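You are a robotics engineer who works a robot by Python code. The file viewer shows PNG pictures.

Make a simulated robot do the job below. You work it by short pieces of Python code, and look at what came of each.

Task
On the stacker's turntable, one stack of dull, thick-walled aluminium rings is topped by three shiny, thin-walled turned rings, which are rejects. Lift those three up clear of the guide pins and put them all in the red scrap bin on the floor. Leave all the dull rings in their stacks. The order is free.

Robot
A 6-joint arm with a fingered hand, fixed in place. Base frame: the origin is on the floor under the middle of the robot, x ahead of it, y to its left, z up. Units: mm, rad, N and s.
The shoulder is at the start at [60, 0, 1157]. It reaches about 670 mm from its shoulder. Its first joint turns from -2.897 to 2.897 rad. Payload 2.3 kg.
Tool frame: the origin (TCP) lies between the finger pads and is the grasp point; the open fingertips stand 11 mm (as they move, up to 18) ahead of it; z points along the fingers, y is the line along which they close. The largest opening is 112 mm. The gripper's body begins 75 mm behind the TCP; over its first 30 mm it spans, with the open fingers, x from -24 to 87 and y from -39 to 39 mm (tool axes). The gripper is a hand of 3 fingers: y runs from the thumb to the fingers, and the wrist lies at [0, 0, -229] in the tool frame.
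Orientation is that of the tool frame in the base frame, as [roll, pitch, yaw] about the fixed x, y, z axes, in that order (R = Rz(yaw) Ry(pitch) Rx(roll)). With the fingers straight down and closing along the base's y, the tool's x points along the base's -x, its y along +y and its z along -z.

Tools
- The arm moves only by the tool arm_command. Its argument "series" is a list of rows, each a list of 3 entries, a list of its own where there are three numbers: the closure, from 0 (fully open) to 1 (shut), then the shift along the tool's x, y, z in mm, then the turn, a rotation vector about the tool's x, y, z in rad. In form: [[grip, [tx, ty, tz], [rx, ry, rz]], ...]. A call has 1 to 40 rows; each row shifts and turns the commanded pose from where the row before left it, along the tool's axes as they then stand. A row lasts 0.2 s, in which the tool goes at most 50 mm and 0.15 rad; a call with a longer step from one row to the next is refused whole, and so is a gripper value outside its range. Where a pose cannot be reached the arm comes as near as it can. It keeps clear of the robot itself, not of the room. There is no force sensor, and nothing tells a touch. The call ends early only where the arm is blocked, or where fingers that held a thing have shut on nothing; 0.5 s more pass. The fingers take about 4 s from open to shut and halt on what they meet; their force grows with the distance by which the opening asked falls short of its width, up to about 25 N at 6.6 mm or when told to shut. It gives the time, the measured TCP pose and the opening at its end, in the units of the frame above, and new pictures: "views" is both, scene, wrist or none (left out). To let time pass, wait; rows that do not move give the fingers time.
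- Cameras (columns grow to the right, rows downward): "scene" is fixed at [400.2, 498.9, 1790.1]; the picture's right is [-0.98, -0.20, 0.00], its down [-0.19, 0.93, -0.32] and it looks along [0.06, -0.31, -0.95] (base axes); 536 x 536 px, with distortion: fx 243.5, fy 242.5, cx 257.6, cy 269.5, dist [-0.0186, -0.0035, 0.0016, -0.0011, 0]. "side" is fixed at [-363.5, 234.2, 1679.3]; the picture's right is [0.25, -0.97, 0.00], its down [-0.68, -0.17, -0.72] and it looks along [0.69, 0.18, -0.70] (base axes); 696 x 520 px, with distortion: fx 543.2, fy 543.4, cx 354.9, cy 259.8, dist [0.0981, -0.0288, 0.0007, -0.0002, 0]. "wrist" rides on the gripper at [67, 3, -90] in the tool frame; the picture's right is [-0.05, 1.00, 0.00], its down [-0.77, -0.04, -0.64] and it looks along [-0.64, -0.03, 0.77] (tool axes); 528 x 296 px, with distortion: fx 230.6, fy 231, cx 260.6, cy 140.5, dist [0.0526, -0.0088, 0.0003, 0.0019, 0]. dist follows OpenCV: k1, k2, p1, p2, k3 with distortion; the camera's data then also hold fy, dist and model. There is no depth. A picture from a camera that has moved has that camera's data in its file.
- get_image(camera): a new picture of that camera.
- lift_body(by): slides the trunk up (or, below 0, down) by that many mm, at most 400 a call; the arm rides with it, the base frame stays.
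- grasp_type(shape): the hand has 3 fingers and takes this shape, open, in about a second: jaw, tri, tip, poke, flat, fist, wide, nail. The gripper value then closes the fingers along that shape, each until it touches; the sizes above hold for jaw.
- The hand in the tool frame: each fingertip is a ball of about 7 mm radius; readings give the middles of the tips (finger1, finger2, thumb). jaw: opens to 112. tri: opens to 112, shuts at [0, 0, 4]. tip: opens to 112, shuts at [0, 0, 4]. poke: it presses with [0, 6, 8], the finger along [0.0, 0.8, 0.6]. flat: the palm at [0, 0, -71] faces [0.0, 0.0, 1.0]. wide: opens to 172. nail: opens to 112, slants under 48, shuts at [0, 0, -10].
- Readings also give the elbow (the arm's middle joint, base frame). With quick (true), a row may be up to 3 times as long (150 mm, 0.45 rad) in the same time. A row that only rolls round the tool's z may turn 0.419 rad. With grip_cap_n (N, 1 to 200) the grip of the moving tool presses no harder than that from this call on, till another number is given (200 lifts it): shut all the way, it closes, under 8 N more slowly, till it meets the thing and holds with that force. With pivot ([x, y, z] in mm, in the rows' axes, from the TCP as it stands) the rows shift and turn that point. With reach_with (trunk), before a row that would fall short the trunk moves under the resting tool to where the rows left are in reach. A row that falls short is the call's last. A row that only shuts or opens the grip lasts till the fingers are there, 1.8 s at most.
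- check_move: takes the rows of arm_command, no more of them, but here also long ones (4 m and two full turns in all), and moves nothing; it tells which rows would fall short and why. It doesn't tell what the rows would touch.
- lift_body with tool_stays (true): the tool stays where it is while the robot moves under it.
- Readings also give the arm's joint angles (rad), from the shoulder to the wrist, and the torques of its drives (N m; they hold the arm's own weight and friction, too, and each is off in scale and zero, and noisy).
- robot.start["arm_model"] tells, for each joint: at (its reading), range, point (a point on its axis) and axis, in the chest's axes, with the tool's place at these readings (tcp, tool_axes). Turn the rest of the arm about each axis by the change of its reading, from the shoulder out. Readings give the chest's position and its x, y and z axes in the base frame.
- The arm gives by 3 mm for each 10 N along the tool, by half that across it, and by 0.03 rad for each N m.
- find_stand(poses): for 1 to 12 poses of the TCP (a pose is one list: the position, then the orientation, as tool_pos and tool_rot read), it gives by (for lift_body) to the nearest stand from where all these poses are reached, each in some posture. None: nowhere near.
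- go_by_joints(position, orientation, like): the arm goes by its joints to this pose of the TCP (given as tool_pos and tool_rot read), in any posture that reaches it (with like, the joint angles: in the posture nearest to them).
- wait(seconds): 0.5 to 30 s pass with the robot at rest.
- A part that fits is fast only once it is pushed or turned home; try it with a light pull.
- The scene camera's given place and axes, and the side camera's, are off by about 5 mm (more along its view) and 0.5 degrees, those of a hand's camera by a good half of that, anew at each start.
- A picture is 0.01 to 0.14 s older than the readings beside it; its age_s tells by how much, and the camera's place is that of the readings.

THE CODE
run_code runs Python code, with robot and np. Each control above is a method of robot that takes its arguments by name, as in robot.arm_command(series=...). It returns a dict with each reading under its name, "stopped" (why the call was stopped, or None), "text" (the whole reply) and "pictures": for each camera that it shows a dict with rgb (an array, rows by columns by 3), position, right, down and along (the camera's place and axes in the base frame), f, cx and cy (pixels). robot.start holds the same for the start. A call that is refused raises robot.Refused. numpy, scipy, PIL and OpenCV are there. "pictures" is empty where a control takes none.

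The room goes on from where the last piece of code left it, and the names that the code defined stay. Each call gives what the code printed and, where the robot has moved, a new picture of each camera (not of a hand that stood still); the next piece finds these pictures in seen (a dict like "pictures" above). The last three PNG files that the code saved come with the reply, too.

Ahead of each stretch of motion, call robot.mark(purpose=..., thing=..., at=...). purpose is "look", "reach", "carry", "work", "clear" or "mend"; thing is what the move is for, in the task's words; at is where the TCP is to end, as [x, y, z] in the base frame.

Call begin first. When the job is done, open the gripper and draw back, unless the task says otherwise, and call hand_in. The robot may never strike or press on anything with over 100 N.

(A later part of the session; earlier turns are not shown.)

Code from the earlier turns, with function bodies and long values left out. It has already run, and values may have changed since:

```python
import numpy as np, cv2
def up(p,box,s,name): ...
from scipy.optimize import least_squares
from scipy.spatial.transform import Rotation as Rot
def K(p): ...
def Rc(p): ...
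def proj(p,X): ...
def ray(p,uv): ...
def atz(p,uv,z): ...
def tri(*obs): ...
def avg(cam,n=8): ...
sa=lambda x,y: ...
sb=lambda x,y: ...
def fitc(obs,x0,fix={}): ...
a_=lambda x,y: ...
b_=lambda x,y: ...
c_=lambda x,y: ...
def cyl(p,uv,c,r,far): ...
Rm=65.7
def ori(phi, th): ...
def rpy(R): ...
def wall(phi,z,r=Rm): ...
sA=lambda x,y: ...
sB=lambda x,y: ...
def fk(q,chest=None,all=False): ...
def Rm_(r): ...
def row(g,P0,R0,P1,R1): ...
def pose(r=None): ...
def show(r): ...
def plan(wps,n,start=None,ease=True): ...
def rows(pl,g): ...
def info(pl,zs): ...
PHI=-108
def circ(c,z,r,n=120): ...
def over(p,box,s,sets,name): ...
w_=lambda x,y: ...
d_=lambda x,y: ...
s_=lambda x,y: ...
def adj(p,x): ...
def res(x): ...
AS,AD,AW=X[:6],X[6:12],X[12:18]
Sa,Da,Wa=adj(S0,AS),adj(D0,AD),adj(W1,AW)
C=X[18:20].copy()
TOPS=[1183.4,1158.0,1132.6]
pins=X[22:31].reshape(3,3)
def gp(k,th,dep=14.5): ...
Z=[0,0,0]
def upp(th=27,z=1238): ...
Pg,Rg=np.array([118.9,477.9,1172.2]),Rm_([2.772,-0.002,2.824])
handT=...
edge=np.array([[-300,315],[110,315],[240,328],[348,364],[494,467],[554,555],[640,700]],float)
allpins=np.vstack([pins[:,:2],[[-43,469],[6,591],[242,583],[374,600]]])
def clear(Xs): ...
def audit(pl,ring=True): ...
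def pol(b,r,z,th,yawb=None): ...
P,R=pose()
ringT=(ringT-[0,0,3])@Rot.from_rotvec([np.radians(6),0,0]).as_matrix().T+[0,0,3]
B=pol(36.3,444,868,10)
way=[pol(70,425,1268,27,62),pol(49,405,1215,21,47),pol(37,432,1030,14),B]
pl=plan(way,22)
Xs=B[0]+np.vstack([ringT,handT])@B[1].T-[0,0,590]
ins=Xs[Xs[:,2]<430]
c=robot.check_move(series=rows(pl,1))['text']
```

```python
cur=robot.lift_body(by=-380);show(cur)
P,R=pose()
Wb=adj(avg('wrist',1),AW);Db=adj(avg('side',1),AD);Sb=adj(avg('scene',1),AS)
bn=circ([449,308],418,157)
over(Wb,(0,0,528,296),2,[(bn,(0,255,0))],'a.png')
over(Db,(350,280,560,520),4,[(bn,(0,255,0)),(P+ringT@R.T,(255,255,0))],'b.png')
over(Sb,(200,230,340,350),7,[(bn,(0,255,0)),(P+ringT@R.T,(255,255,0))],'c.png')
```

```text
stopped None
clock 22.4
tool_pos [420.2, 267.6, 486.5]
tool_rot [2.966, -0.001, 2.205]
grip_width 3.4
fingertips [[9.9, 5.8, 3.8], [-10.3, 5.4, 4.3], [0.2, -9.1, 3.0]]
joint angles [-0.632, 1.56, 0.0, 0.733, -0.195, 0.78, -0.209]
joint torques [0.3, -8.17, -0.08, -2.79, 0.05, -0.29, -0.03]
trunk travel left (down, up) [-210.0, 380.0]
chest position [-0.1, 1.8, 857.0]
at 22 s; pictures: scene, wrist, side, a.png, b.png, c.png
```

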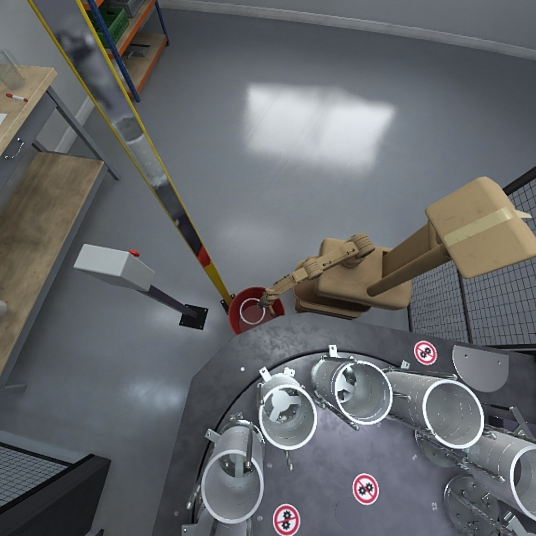

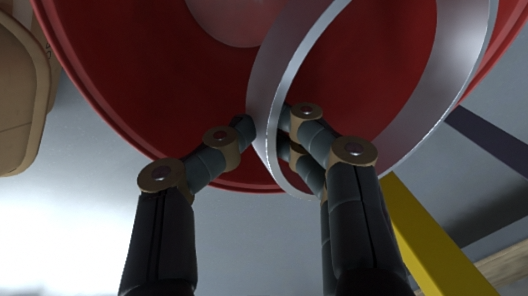

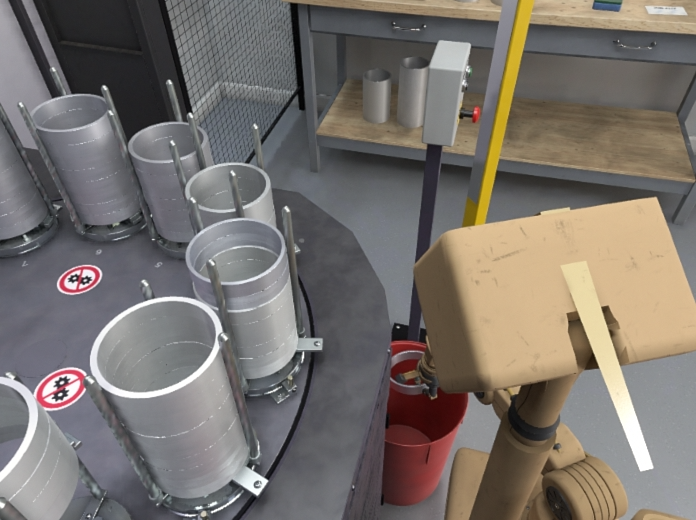

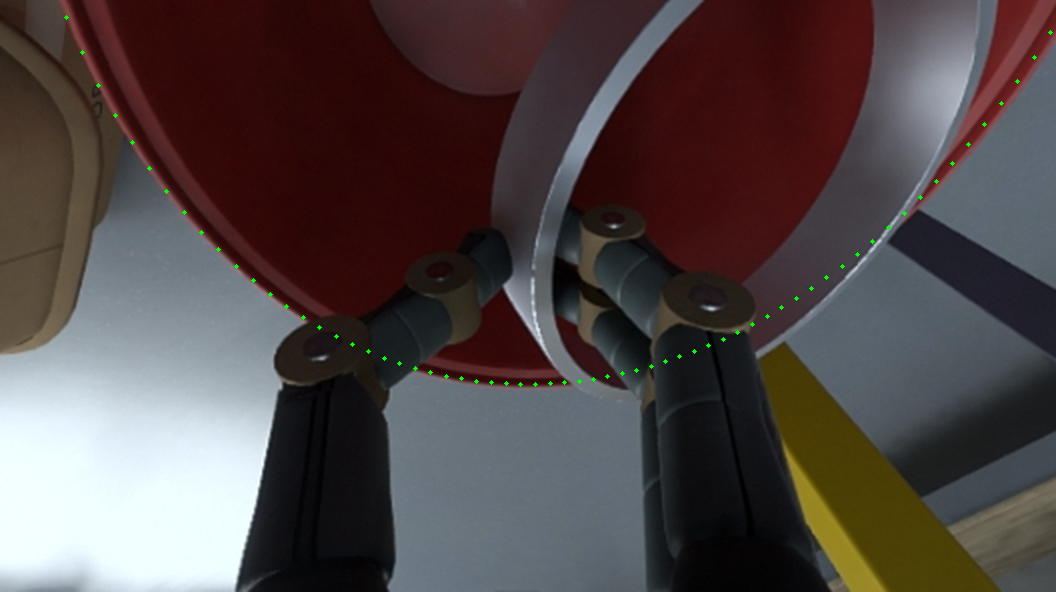

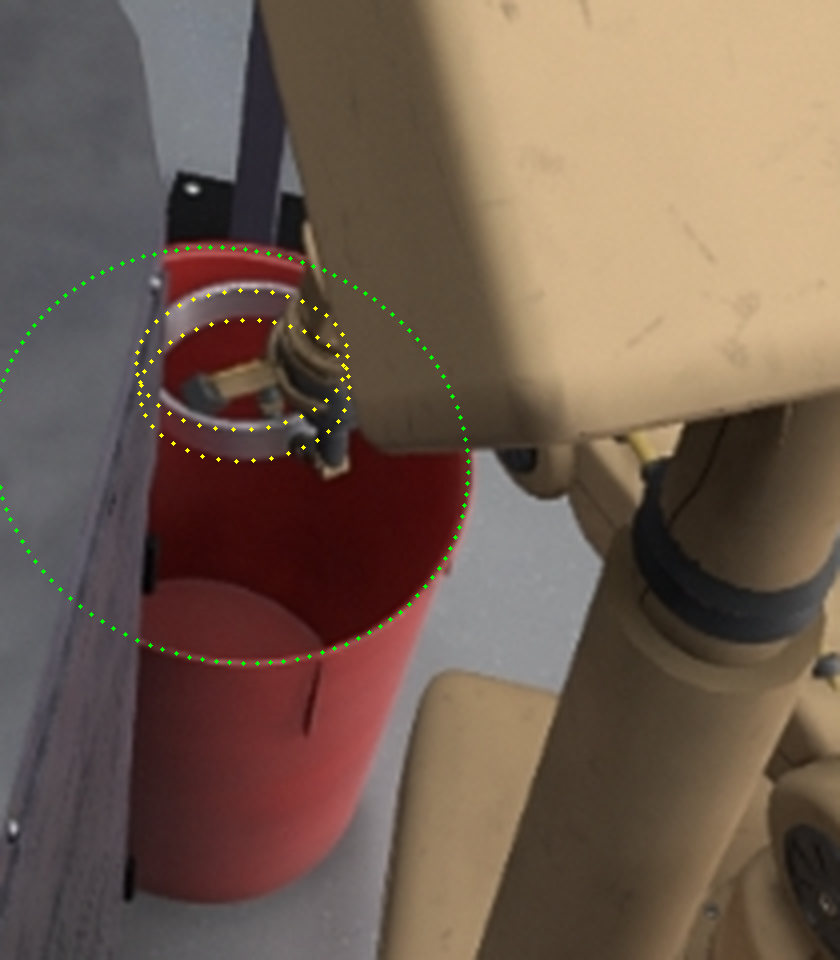

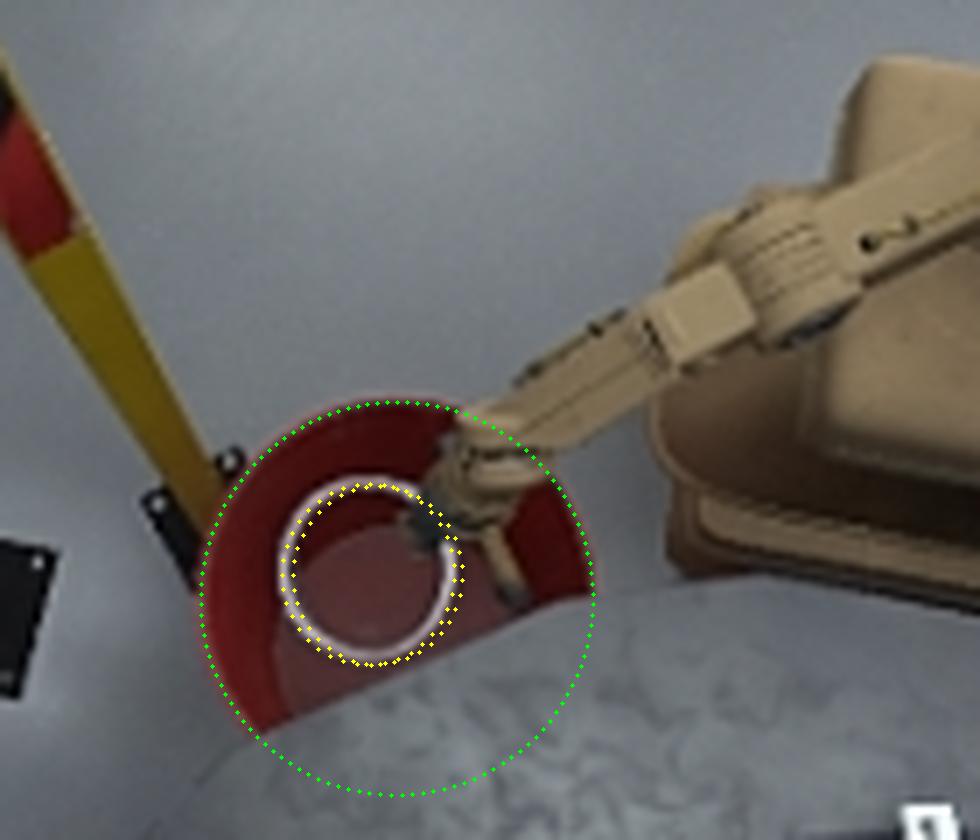

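```python
cur=robot.lift_body(by=-210);show(cur)
if cur['stopped'] is None:
    robot.mark(purpose='clear',thing='top shiny ring',at=list(cur['tool_pos']))
    cur=robot.arm_command(series=[[0.70,Z,Z]]);show(cur)
```

```text
stopped None
clock 25.7
tool_pos [420.3, 265.2, 276.1]
tool_rot [2.966, -0.001, 2.205]
grip_width 2.9
fingertips [[10.2, 5.1, 4.0], [-10.3, 5.4, 4.3], [0.2, -9.1, 3.0]]
joint angles [-0.63, 1.553, 0.0, 0.745, -0.194, 0.775, -0.209]
joint torques [-0.03, -8.27, -0.01, -2.92, 0.0, -0.23, 0.03]
trunk travel left (down, up) [0.0, 590.0]
chest position [0.2, 0.7, 645.6]
stopped None
clock 27.9
tool_pos [420.6, 267.7, 276.0]
tool_rot [2.962, 0.0, 2.206]
grip_width 34.4
fingertips [[9.9, 23.9, 4.7], [-10.2, 22.9, 3.5], [0.1, -25.1, 3.4]]
joint angles [-0.634, 1.552, 0.0, 0.754, -0.192, 0.763, -0.204]
joint torques [-0.08, -8.15, 0.0, -2.12, 0.03, -0.12, 0.03]
trunk travel left (down, up) [0.0, 590.0]
chest position [0.1, 0.6, 645.6]
at 28 s; pictures: scene, wrist, side
```

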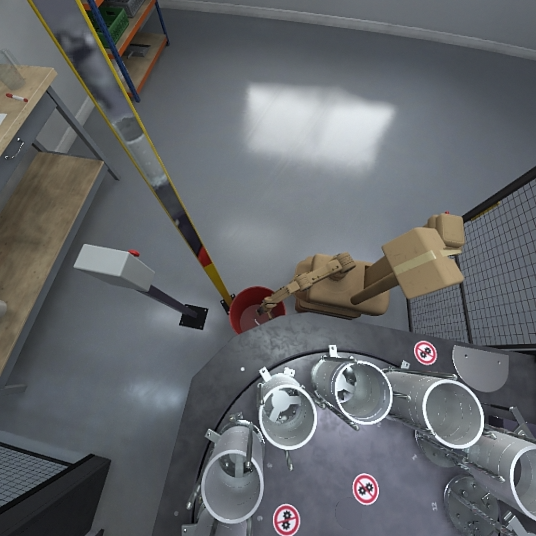

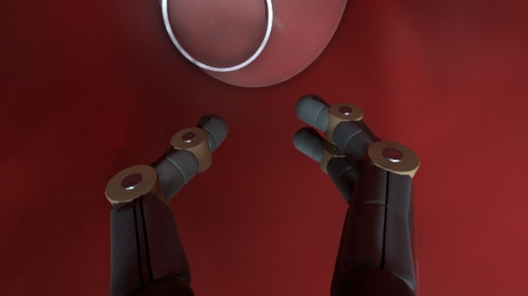

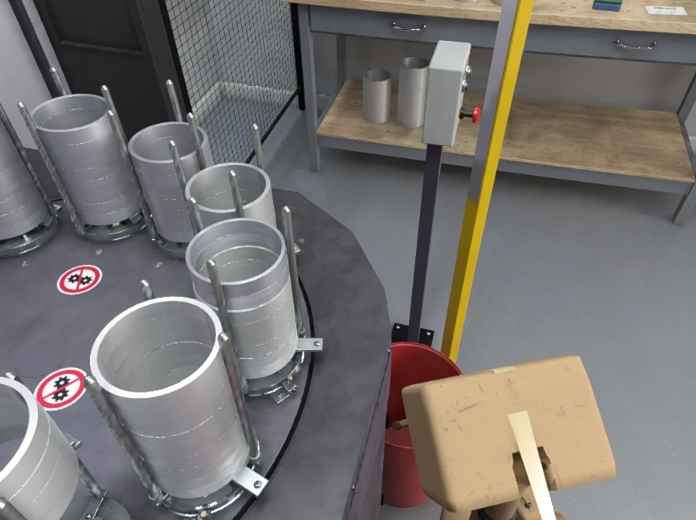

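```python
def back(k,name):
    global cur
    robot.mark(purpose='clear',thing='red scrap bin',at=B[0].tolist())
    cur=robot.lift_body(by=400);print(cur['stopped'],cur['tool_pos'])
    if cur['stopped']: return
    cur=robot.lift_body(by=190);print(cur['stopped'],cur['tool_pos'],cur['trunk travel left (down, up)'])
    if cur['stopped']: return
    pl=plan(wayback(k),19);info(pl,1235);audit(pl,False)
    c=robot.check_move(series=rows(pl,.7))['text'];print(c)
    robot.mark(purpose='reach',thing=name,at=gp(k,22)[0].tolist())
    if 'every row' in c and min(min(clear(P+handT@R.T)) for P,R in zip(*pl))>20:
        cur=robot.arm_command(series=rows(pl,.7));show(cur)
def wayback(k): return [pol(39,425,1030,14),pol(60,405,1205,21,56),(wall(PHI,TOPS[k]+32,Rm+4),ori(PHI,23))]
pl=plan(wayback(1),19,start=B);info(pl,1235);audit(pl,False)
print(np.round(pl[0][-7:]))
back(1,'second shiny ring')
```

```text
max step 44.6 0.055 wrist dist [429. 425. 417. 407. 394. 382. 372. 364. 360. 361. 366. 371. 373. 375.
 381. 391. 402. 413. 420. 425.]
[(221, 53), (221, 61), (220, 76), (218, 99), (214, 106), (208, 124), (201, 143), (191, 167), (173, 194), (150, 223), (130, 250), (117, 271), (107, 281), (89, 281), (54, 280), (20, 278), (16, 275), (5, 271), (25, 267), (36, 265)]
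[[ 243.  368. 1205.]
 [ 216.  389. 1204.]
 [ 187.  413. 1203.]
 [ 160.  436. 1199.]
 [ 139.  455. 1196.]
 [ 124.  468. 1192.]
 [ 116.  475. 1190.]]
None [419.6, 266.3, 675.5]
None [419.5, 267.6, 865.4] [-590.0, 0.0]
max step 44.8 0.056 wrist dist [432. 428. 420. 409. 396. 383. 372. 364. 360. 361. 365. 371. 373. 375.
 381. 391. 402. 412. 420. 425.]
[(220, 50), (220, 58), (219, 73), (217, 96), (213, 105), (208, 122), (201, 142), (192, 166), (175, 193), (152, 222), (131, 249), (117, 270), (107, 281), (90, 281), (55, 280), (21, 278), (16, 275), (5, 271), (25, 267), (36, 265)]
every row is in reach
fingertips at the last pose, as now bent (base frame): [[116.0, 500.0, 1196.0], [134.0, 493.0, 1196.0], [111.0, 453.0, 1178.0]]
at 36 s; pictures: scene, wrist, side
```

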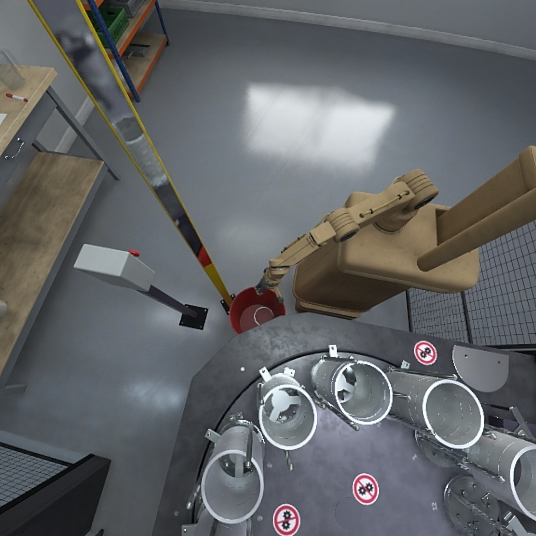

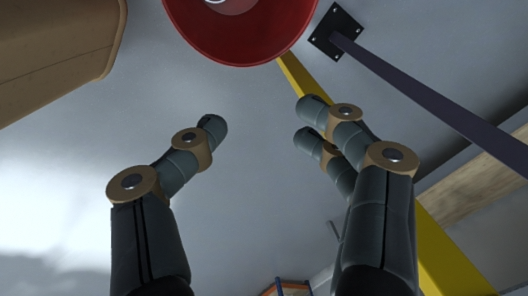

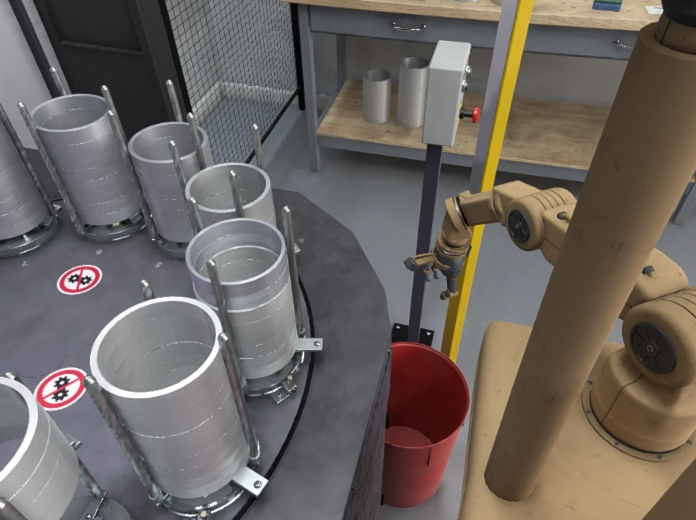

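```python
def binfit(ps):
    # rim centre from the red mask's outline
    pts=[]
    for p in ps:
        im=p['rgb'].astype(float);m=((im[...,0]>1.5*im[...,1])&(im[...,0]>1.4*im[...,2])).astype(np.float32)
        for a in np.radians(np.arange(0,360,4)):
            rr=np.arange(125,190,.5);Xs=np.c_[449+rr*np.cos(a),308+rr*np.sin(a),np.full(len(rr),418)]
            uv=proj(p,Xs)
            if uv.min()<1 or uv[:,0].max()>m.shape[1]-2 or uv[:,1].max()>m.shape[0]-2: continue
            v=cv2.remap(m,uv[None,:,0].astype(np.float32),uv[None,:,1].astype(np.float32),cv2.INTER_LINEAR)[0]
            if v[:10].min()>.9 and v[-10:].max()<.1: pts.append(Xs[np.where(v>.5)[0][-1],:2])
    pts=np.array(pts);s=least_squares(lambda x:np.linalg.norm(pts-x,axis=1)-158,[449,308],loss='cauchy',f_scale=2);return s.x
print(binfit([Sa,Da]),binfit([adj(seen['scene'],AS),adj(seen['side'],AD)]),binfit([adj(seen['wrist'],AW)]))
def wayback(k): return [pol(39,425,1030,14),pol(58,395,1190,20,55),pol(79,420,1207,23,70),(wall(PHI,TOPS[k]+30,Rm+3),ori(PHI,23))]
for k in (2,1):
    pl=plan(wayback(k),20);info(pl,1235);audit(pl,False)
print(np.round(pl[0][-7:]))
c=robot.check_move(series=rows(pl,.7))['text'];print(c)
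if 'every row' in c and min(min(clear(P+handT@R.T)) for P,R in zip(*pl))>20:
    cur=robot.arm_command(series=rows(pl,.7));show(cur)
    Wg=adj(avg('wrist',3),AW)
    over(Wg,(170,0,520,230),4,[(circ(C,TOPS[1],Rm),(255,0,0)),(circ(C,TOPS[2],Rm+2.9),(0,255,0))],'a.png')
```

```text
[450.87  306.604] [446.504 303.052] [448.74  304.412]
max step 42.1 0.066 wrist dist [432. 428. 421. 411. 398. 385. 374. 365. 359. 357. 358. 361. 361. 360.
 361. 368. 380. 393. 403. 411. 416.]
[(220, 50), (220, 58), (220, 72), (218, 93), (214, 103), (209, 119), (203, 138), (195, 161), (178, 186), (156, 211), (134, 235), (118, 255), (107, 267), (97, 273), (64, 278), (47, 281), (36, 282), (23, 274), (24, 258), (31, 245), (36, 238)]
max step 41.2 0.064 wrist dist [432. 428. 421. 411. 399. 386. 375. 366. 360. 357. 358. 360. 361. 360.
 360. 365. 376. 392. 407. 418. 425.]
[(220, 50), (220, 58), (220, 71), (218, 92), (214, 103), (209, 118), (203, 137), (196, 159), (180, 183), (159, 208), (137, 232), (120, 252), (109, 265), (104, 272), (72, 277), (49, 280), (42, 282), (25, 280), (22, 273), (30, 267), (36, 263)]
[[ 209.  366. 1201.]
 [ 174.  385. 1205.]
 [ 146.  407. 1207.]
 [ 131.  429. 1205.]
 [ 123.  451. 1198.]
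 [ 118.  467. 1192.]
 [ 116.  476. 1188.]]
every row is in reach
fingertips at the last pose, as now bent (base frame): [[116.0, 501.0, 1194.0], [135.0, 494.0, 1194.0], [111.0, 455.0, 1176.0]]
stopped None
clock 40.7
tool_pos [116.9, 475.9, 1189.1]
tool_rot [2.741, 0.004, 2.827]
grip_width 34.8
fingertips [[9.9, 23.9, 4.7], [-10.2, 22.9, 3.5], [0.1, -25.1, 3.4]]
joint angles [-1.491, 0.737, 0.0, 0.895, -0.471, 1.318, -0.106]
joint torques [0.21, -7.4, -0.06, -2.75, -0.01, -0.21, 0.0]
trunk travel left (down, up) [-590.0, 0.0]
chest position [-2.2, 4.4, 1233.1]
at 41 s; pictures: scene, wrist, side, a.png
```

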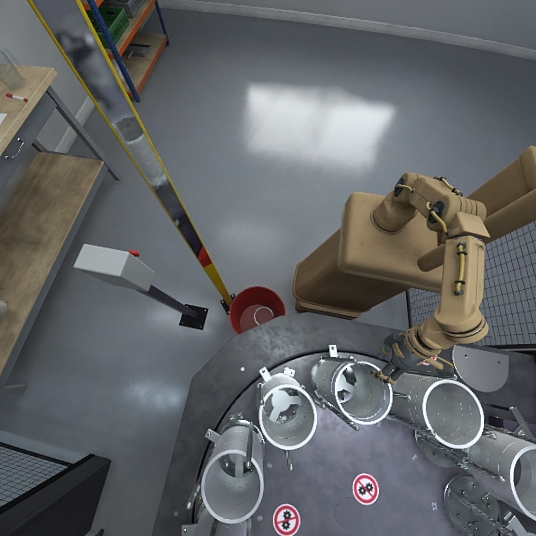

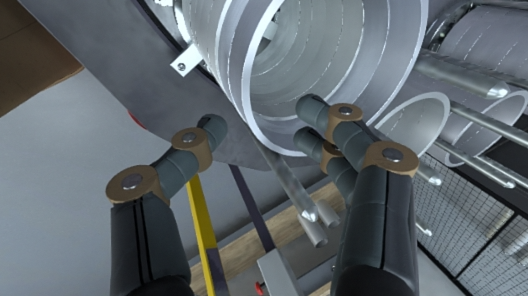

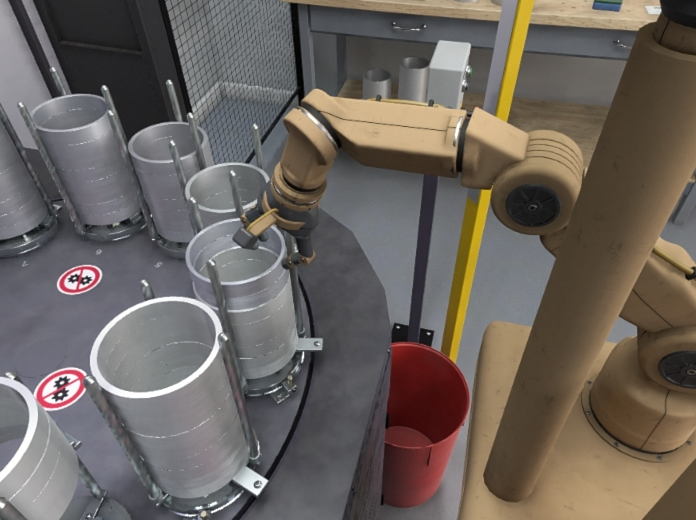

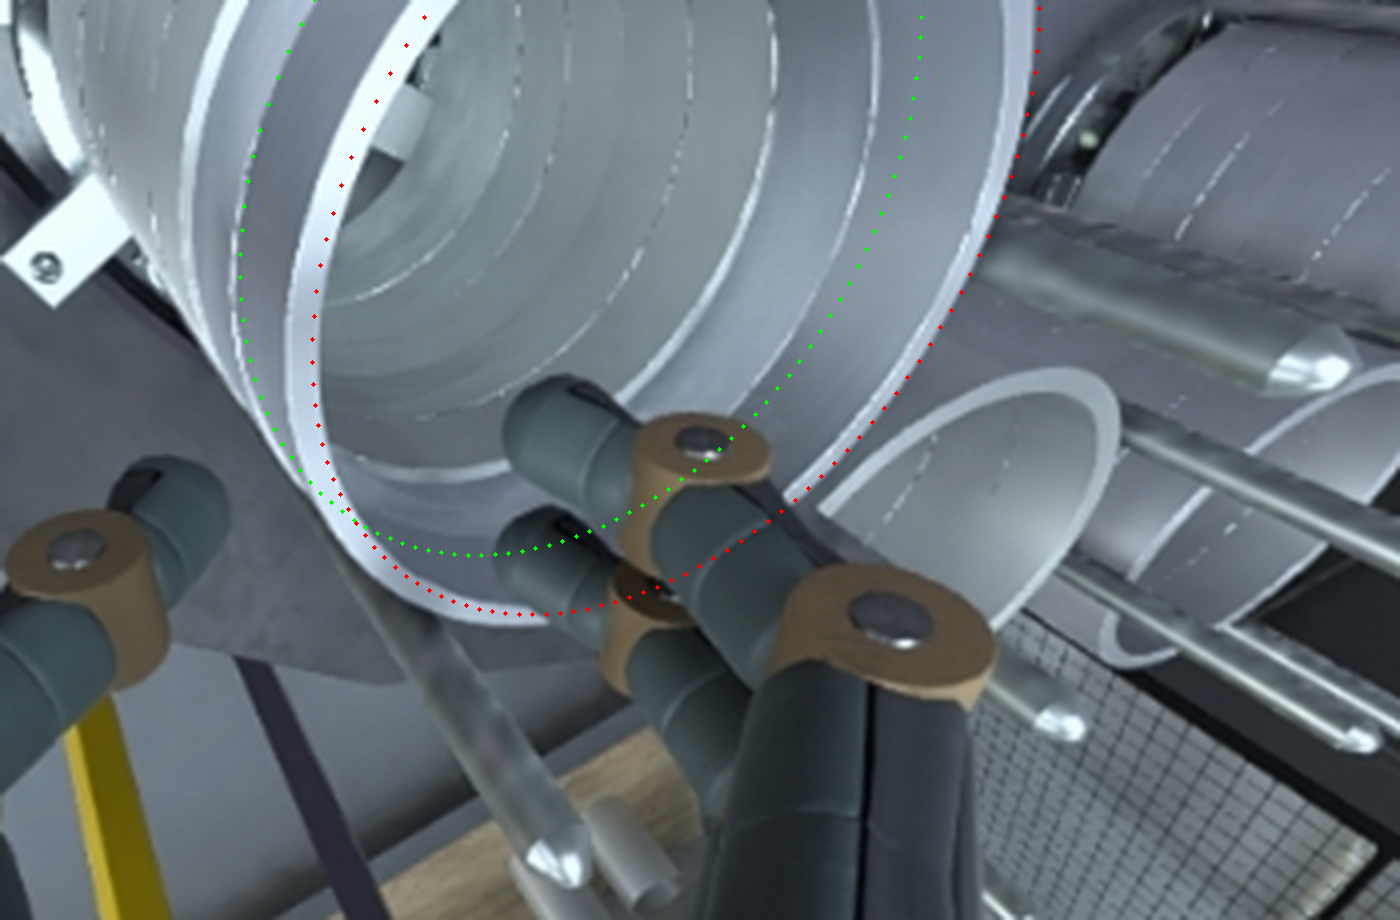

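```python
g_=lambda x,y:np.array([170+x/4-.5,y/4-.5])
rw2=[g_(*q) for q in [(434,3),(372,85),(328,185),(305,290),(302,390),(325,490),(380,565),(450,605),(520,615),(800,490),(880,400),(950,290),(1000,160),(1019,20)]]
f=fitc([(Wg,rw2)],[*C,1158,Rm],{3:Rm});print(f)
off=np.r_[f[0][:2]-C,f[0][2]-TOPS[1]];print(off)
G=gp(1,22,14);G=(G[0]+off,G[1])
robot.mark(purpose='reach',thing='second shiny ring',at=G[0].tolist())
pl=plan([G],5);info(pl,1235);audit(pl,False)
if np.abs(off).max()<4:
    cur=robot.arm_command(series=rows(pl,0.70)+[[1,Z,Z],[1,Z,Z]]);show(cur)
    Wg=adj(avg('wrist',3),AW)
    over(Wg,(170,0,520,230),4,[(circ(C,TOPS[1],Rm),(255,0,0)),(circ(C,TOPS[2],Rm+2.9),(0,255,0))],'a.png')
```

```text
(array([ 138.53 ,  540.093, 1156.387,   65.7  ]), np.float64(0.3280204531490833))
[ 0.848 -1.674 -1.613]
max step 10.5 0.004 wrist dist [426. 424. 421. 419. 417. 416.]
[(36, 264), (36, 258), (36, 248), (36, 238), (28, 227), (22, 222)]
stopped None
clock 44.0
tool_pos [118.7, 478.4, 1144.2]
tool_rot [2.76, -0.008, 2.824]
grip_width 3.9
fingertips [[10.4, 5.9, 3.6], [-10.3, 7.3, 3.9], [0.5, -8.1, 1.8]]
joint angles [-1.484, 0.777, 0.0, 1.021, -0.403, 1.136, -0.038]
joint torques [-0.02, -7.96, -0.01, -3.14, -0.01, -0.37, -0.01]
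trunk travel left (down, up) [-590.0, 0.0]
chest position [-2.1, 4.6, 1233.1]
at 44 s; pictures: scene, wrist, side, a.png
```

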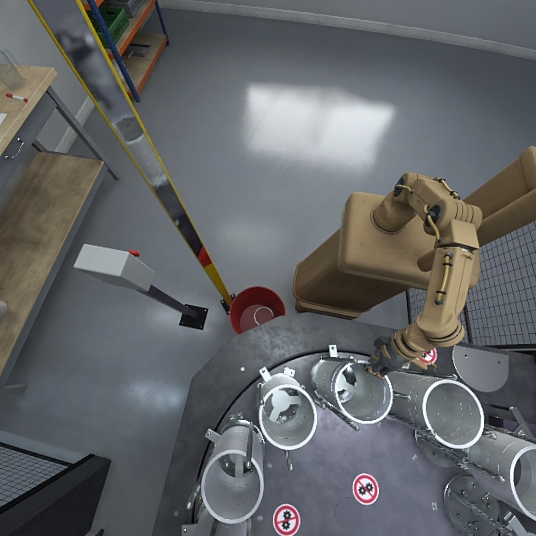

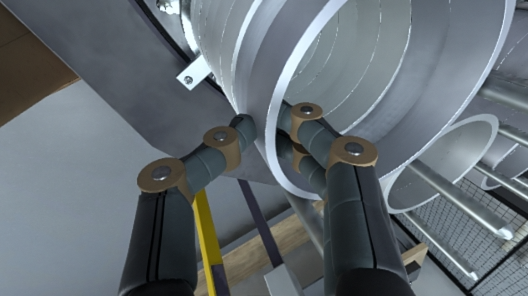

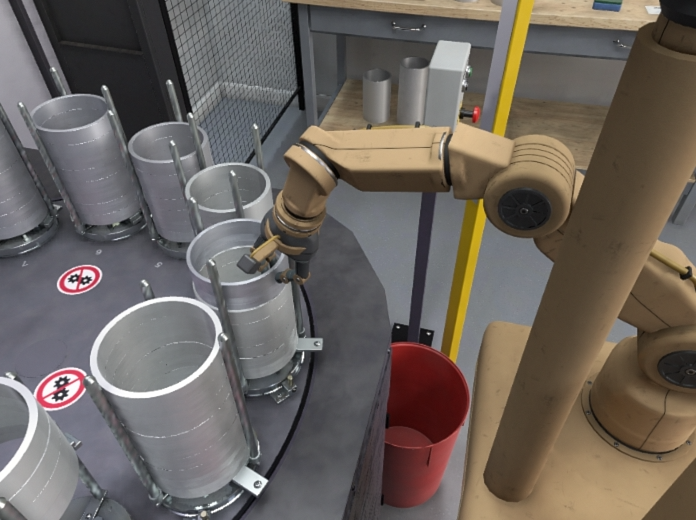

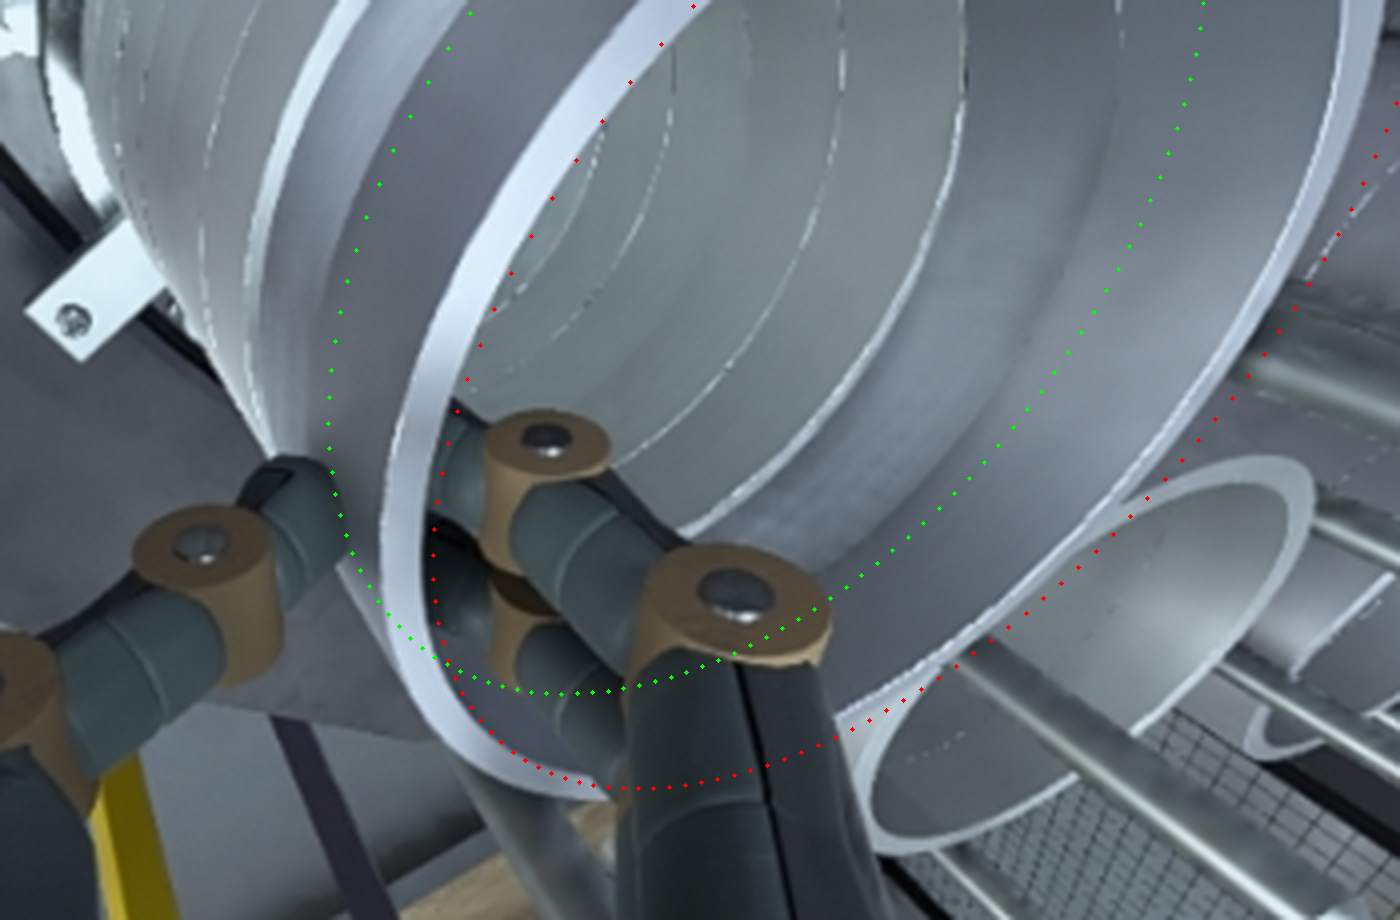

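```python
def lift(k,name,n):
    global cur
    P,R=pose();u=np.array([.31,.95,0])*1.8
    R1=ori(PHI,25);R2=ori(PHI,27.5)
    w=[(P+u+[0,0,15],R1),(np.r_[(P+u)[:2],1242],R2)]
    robot.mark(purpose='carry',thing=name,at=w[-1][0].tolist())
    pl=plan(w,n);info(pl,1233)
    cur=robot.arm_command(series=rows(pl,1));show(cur)
    P,R=pose()
    over(adj(avg('side',2),AD),(140,120,350,330),5,[(P+ringT@R.T,(255,0,0))],'a.png')
lift(1,'second shiny ring',11)
```

```text
max step 10.9 0.028 wrist dist [417. 416. 413. 413. 415. 418. 421. 424. 428. 432. 434. 436.]
stopped None
clock 46.7
tool_pos [119.6, 478.8, 1242.5]
tool_rot [2.659, 0.003, 2.831]
grip_width 3.9
fingertips [[10.1, 5.7, 4.8], [-9.6, 8.3, 3.4], [0.5, -8.1, 1.8]]
joint angles [-1.496, 0.691, 0.0, 0.761, -0.532, 1.447, -0.168]
joint torques [-0.31, -8.09, -0.07, -3.17, -0.16, -0.45, 0.06]
trunk travel left (down, up) [-590.0, 0.0]
chest position [-2.1, 4.6, 1233.1]
at 47 s; pictures: scene, wrist, side, a.png
```

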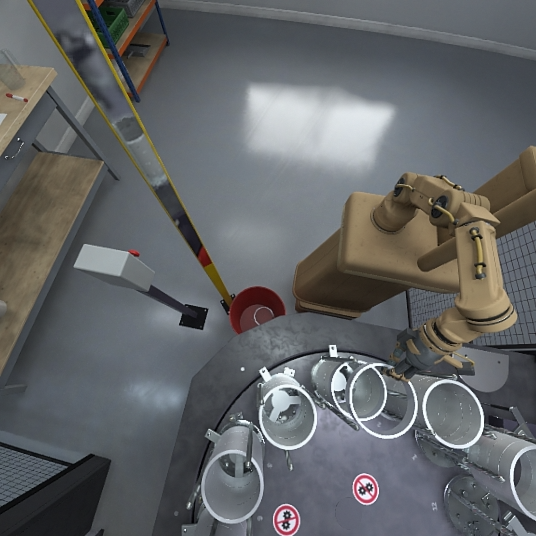

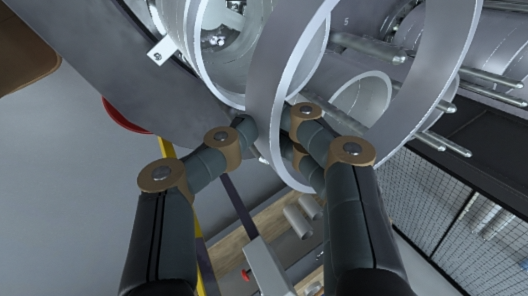

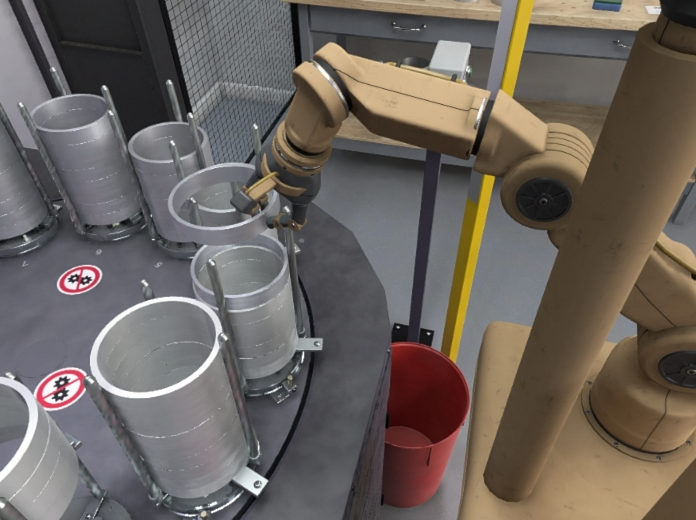

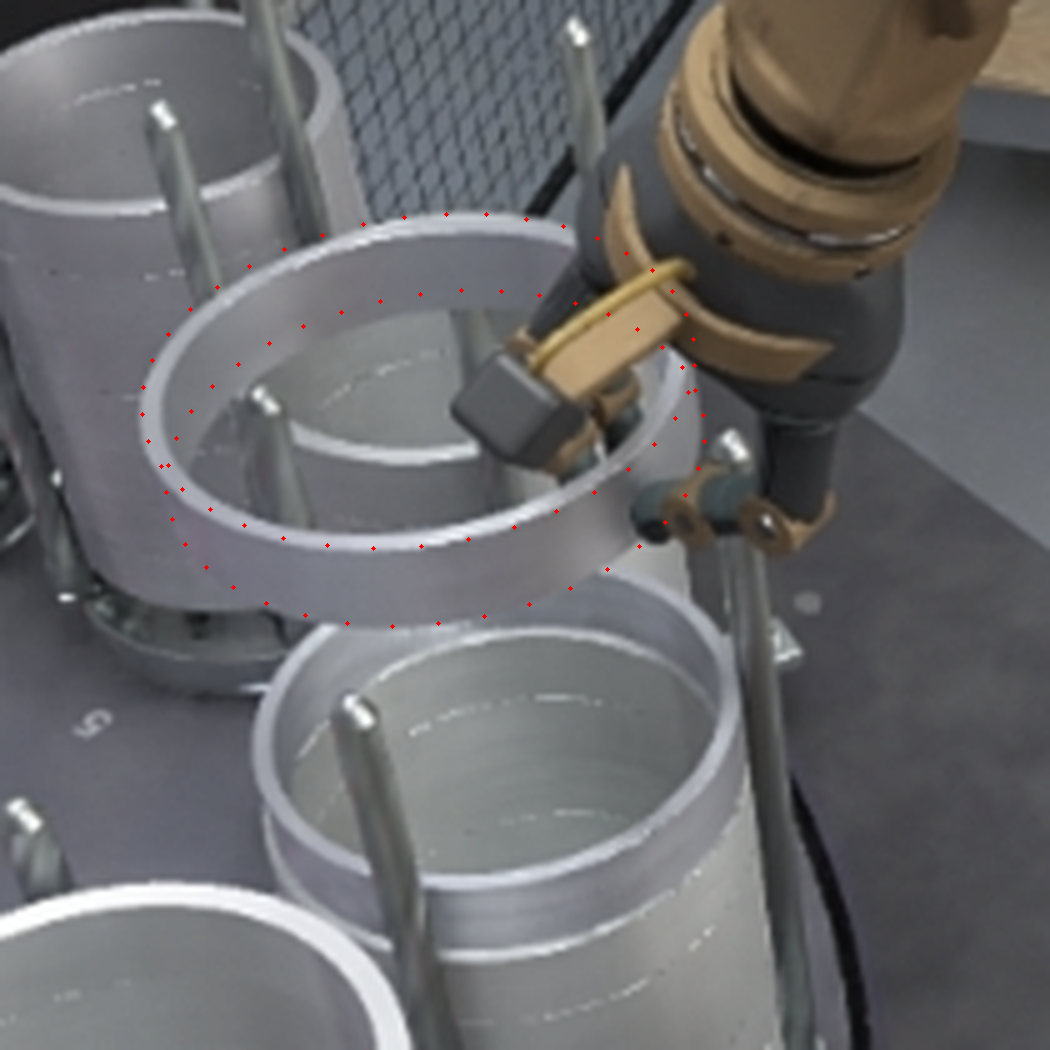

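```python
Wg=adj(avg('wrist',3),AW);P,R=pose()
over(Wg,(170,0,520,230),4,[(P+ringT@R.T,(255,0,0))],'a.png')
```

```text
at 47 s; pictures: a.png
```

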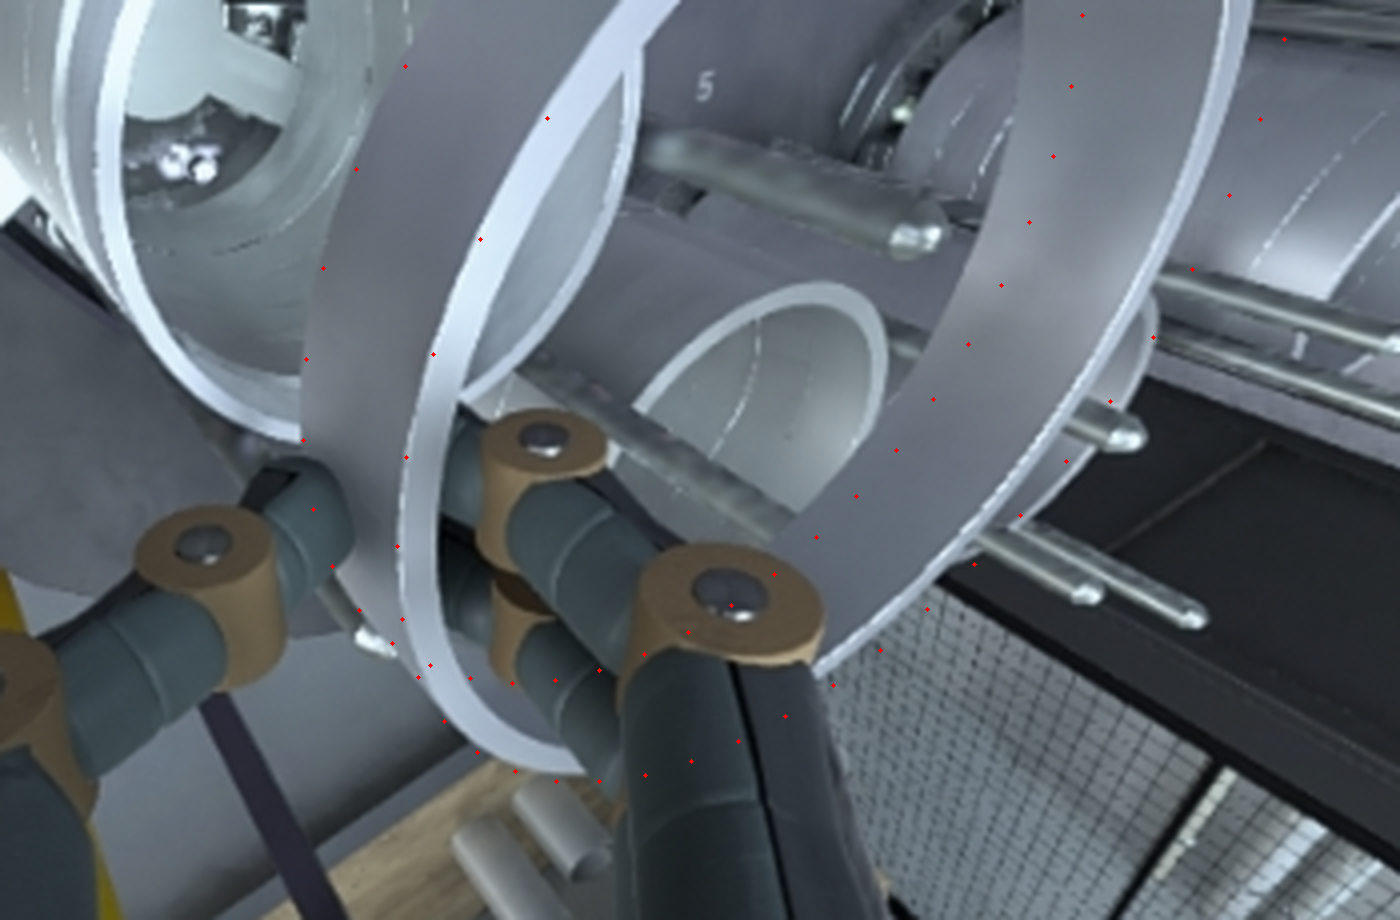

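```python
B=pol(36.3,444,868,10)
def carry(name):
    global cur
    way=[pol(70,425,1270,28,62),pol(49,405,1215,22,47),pol(37,432,1030,14),B]
    pl=plan(way,22);info(pl,1235);audit(pl)
    c=robot.check_move(series=rows(pl,1))['text'];print(c)
    robot.mark(purpose='carry',thing=name+' to the red scrap bin',at=(B[0]-[0,0,590]).tolist())
    if 'every row' in c:
        cur=robot.arm_command(series=rows(pl,1));show(cur)
carry('second shiny ring')
```

```text
max step 39.8 0.063 wrist dist [433. 431. 426. 420. 412. 402. 395. 387. 380. 376. 374. 371. 369. 368.
 370. 375. 381. 390. 400. 410. 419. 425. 429.]
[(17, 316), (21, 319), (29, 326), (43, 333), (51, 339), (47, 343), (43, 341), (59, 333), (92, 320), (126, 300), (154, 279), (165, 253), (177, 221), (193, 186), (205, 151), (213, 118), (216, 88), (218, 63), (220, 50), (221, 50), (221, 50), (221, 50), (221, 50)]
every row is in reach
fingertips at the last pose, as now bent (base frame): [[417.0, 277.0, 865.0], [430.0, 262.0, 866.0], [411.0, 260.0, 865.0]]
stopped None
clock 52.0
tool_pos [418.0, 266.2, 868.3]
tool_rot [2.968, -0.001, 2.201]
grip_width 3.5
fingertips [[10.1, 5.7, 4.8], [-9.6, 8.3, 3.4], [0.5, -8.1, 1.8]]
joint angles [-0.635, 1.515, 0.0, 0.806, -0.194, 0.75, -0.192]
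joint torques [-0.05, -8.88, -0.04, -2.57, 0.03, -0.23, 0.03]
trunk travel left (down, up) [-590.0, 0.0]
chest position [0.1, 2.3, 1233.7]
at 52 s; pictures: scene, wrist, side
```

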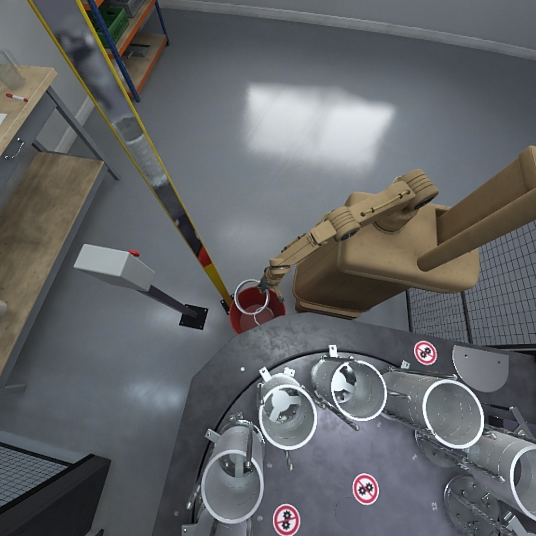

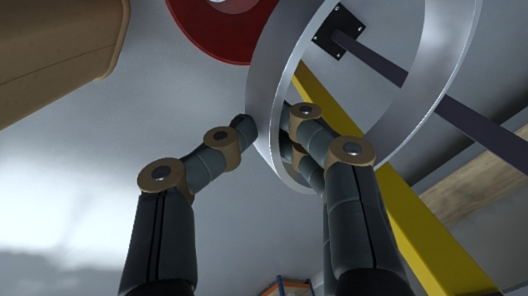

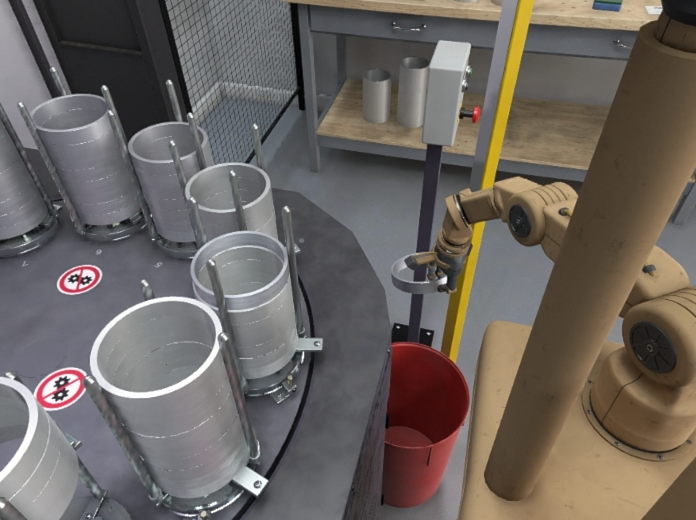

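```python
def drop(name):
    global cur
    cur=robot.lift_body(by=-380);print(cur['stopped'],cur['tool_pos'],cur['grip_width'])
    if cur['stopped']: return
    cur=robot.lift_body(by=-210);print(cur['stopped'],cur['tool_pos'],cur['grip_width'])
    if cur['stopped']: return
    robot.mark(purpose='clear',thing=name,at=list(cur['tool_pos']))
    cur=robot.arm_command(series=[[0.70,Z,Z]]);show(cur)
drop('second shiny ring')
```

```text
None [417.5, 265.3, 489.8] 2.9
None [418.2, 265.3, 280.7] 2.9
stopped None
clock 62.4
tool_pos [418.8, 265.1, 279.3]
tool_rot [2.966, 0.0, 2.201]
grip_width 35.5
fingertips [[10.5, 24.2, 4.1], [-10.1, 23.2, 3.7], [-0.5, -24.8, 3.0]]
joint angles [-0.635, 1.527, 0.0, 0.789, -0.194, 0.752, -0.19]
joint torques [0.07, -7.9, -0.05, -2.21, 0.05, -0.11, 0.02]
trunk travel left (down, up) [0.0, 590.0]
chest position [-0.0, 1.0, 645.7]
at 62 s; pictures: scene, wrist, side
```

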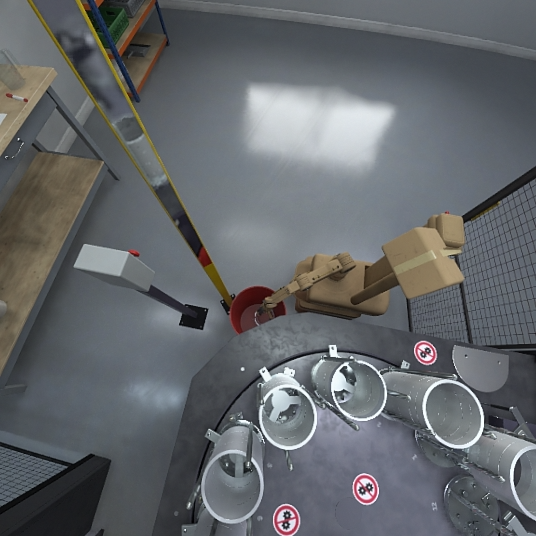

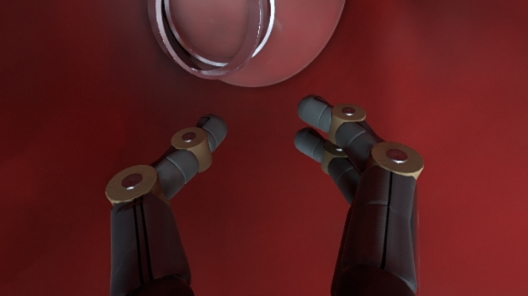

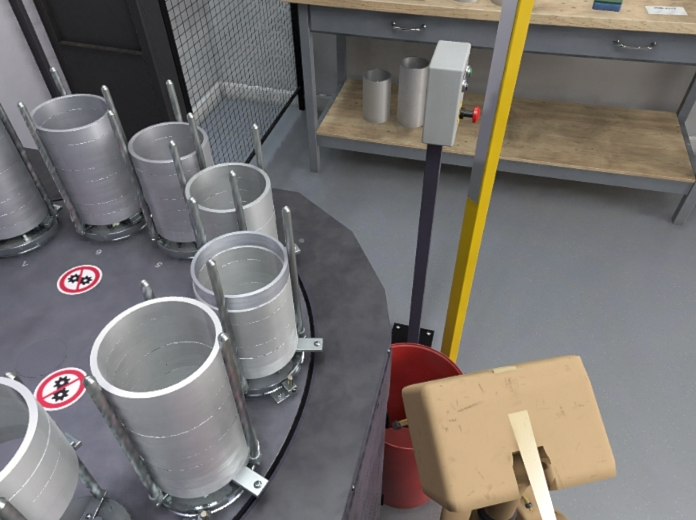

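```python
def wayback(k): return [pol(39,425,1025,14),pol(58,392,1165,20,55),pol(80,415,1180,23,71),(wall(PHI,TOPS[k]+30,Rm+3),ori(PHI,23))]
pl=plan(wayback(2),19,start=B);info(pl,1235);audit(pl,False)
G=gp(2,22,14);Xs=G[0]+handT@G[1].T
print([(h.tolist(),clear(x[None])[0]) for h,x in zip(handT,Xs) if clear(x[None])[0]<45])
```

```text
max step 42.2 0.068 wrist dist [429. 425. 417. 407. 394. 381. 371. 362. 355. 351. 350. 348. 345. 343.
 347. 357. 375. 393. 408. 416.]
[(221, 53), (221, 61), (220, 76), (218, 99), (214, 106), (208, 123), (201, 141), (189, 162), (168, 185), (143, 208), (119, 227), (102, 240), (95, 246), (72, 250), (55, 254), (49, 255), (32, 254), (26, 247), (31, 241), (36, 238)]
[([-45.0, 0.0, -75.0], 43), ([-45.0, 45.0, -75.0], 10), ([-45.0, 45.0, -110.0], 34), ([45.0, 45.0, -75.0], 26), ([87.0, 18.0, -75.0], 41), ([-20.0, 32.0, 8.0], 37), ([-20.0, 55.0, -35.0], 39)]
at 62 s; pictures: none, as the robot has not moved
```

```python
back(2,'third shiny ring')
Wg=adj(avg('wrist',3),AW)
over(Wg,(170,0,520,230),4,[(circ(C,TOPS[2],Rm),(255,0,0)),(circ(C,1107,Rm+2.9),(0,255,0))],'a.png')
print(binfit([adj(avg('scene',2),AS),adj(avg('side',2),AD)]))
```

```text
None [417.4, 265.2, 678.1]
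None [418.3, 265.4, 868.7] [-590.0, 0.0]
max step 42.2 0.068 wrist dist [430. 425. 418. 407. 394. 381. 371. 361. 355. 351. 349. 348. 345. 343.
 347. 357. 375. 393. 408. 416.]
[(221, 53), (221, 61), (220, 76), (218, 99), (214, 107), (207, 123), (200, 142), (189, 163), (167, 185), (143, 208), (119, 227), (102, 240), (95, 246), (72, 250), (55, 254), (48, 255), (32, 254), (26, 247), (31, 241), (36, 238)]
every row is in reach
fingertips at the last pose, as now bent (base frame): [[114.0, 501.0, 1170.0], [133.0, 494.0, 1169.0], [109.0, 455.0, 1151.0]]
stopped None
clock 75.1
tool_pos [117.0, 476.2, 1164.9]
tool_rot [2.742, -0.003, 2.83]
grip_width 35.1
fingertips [[10.5, 24.2, 4.1], [-10.1, 23.2, 3.7], [-0.5, -24.8, 3.0]]
joint angles [-1.489, 0.733, 0.0, 1.012, -0.426, 1.182, -0.054]
joint torques [0.3, -6.61, -0.1, -2.79, 0.0, -0.32, -0.01]
trunk travel left (down, up) [-590.0, 0.0]
chest position [-2.4, 2.3, 1233.7]
[444.868 299.951]
at 75 s; pictures: scene, wrist, side, a.png
```

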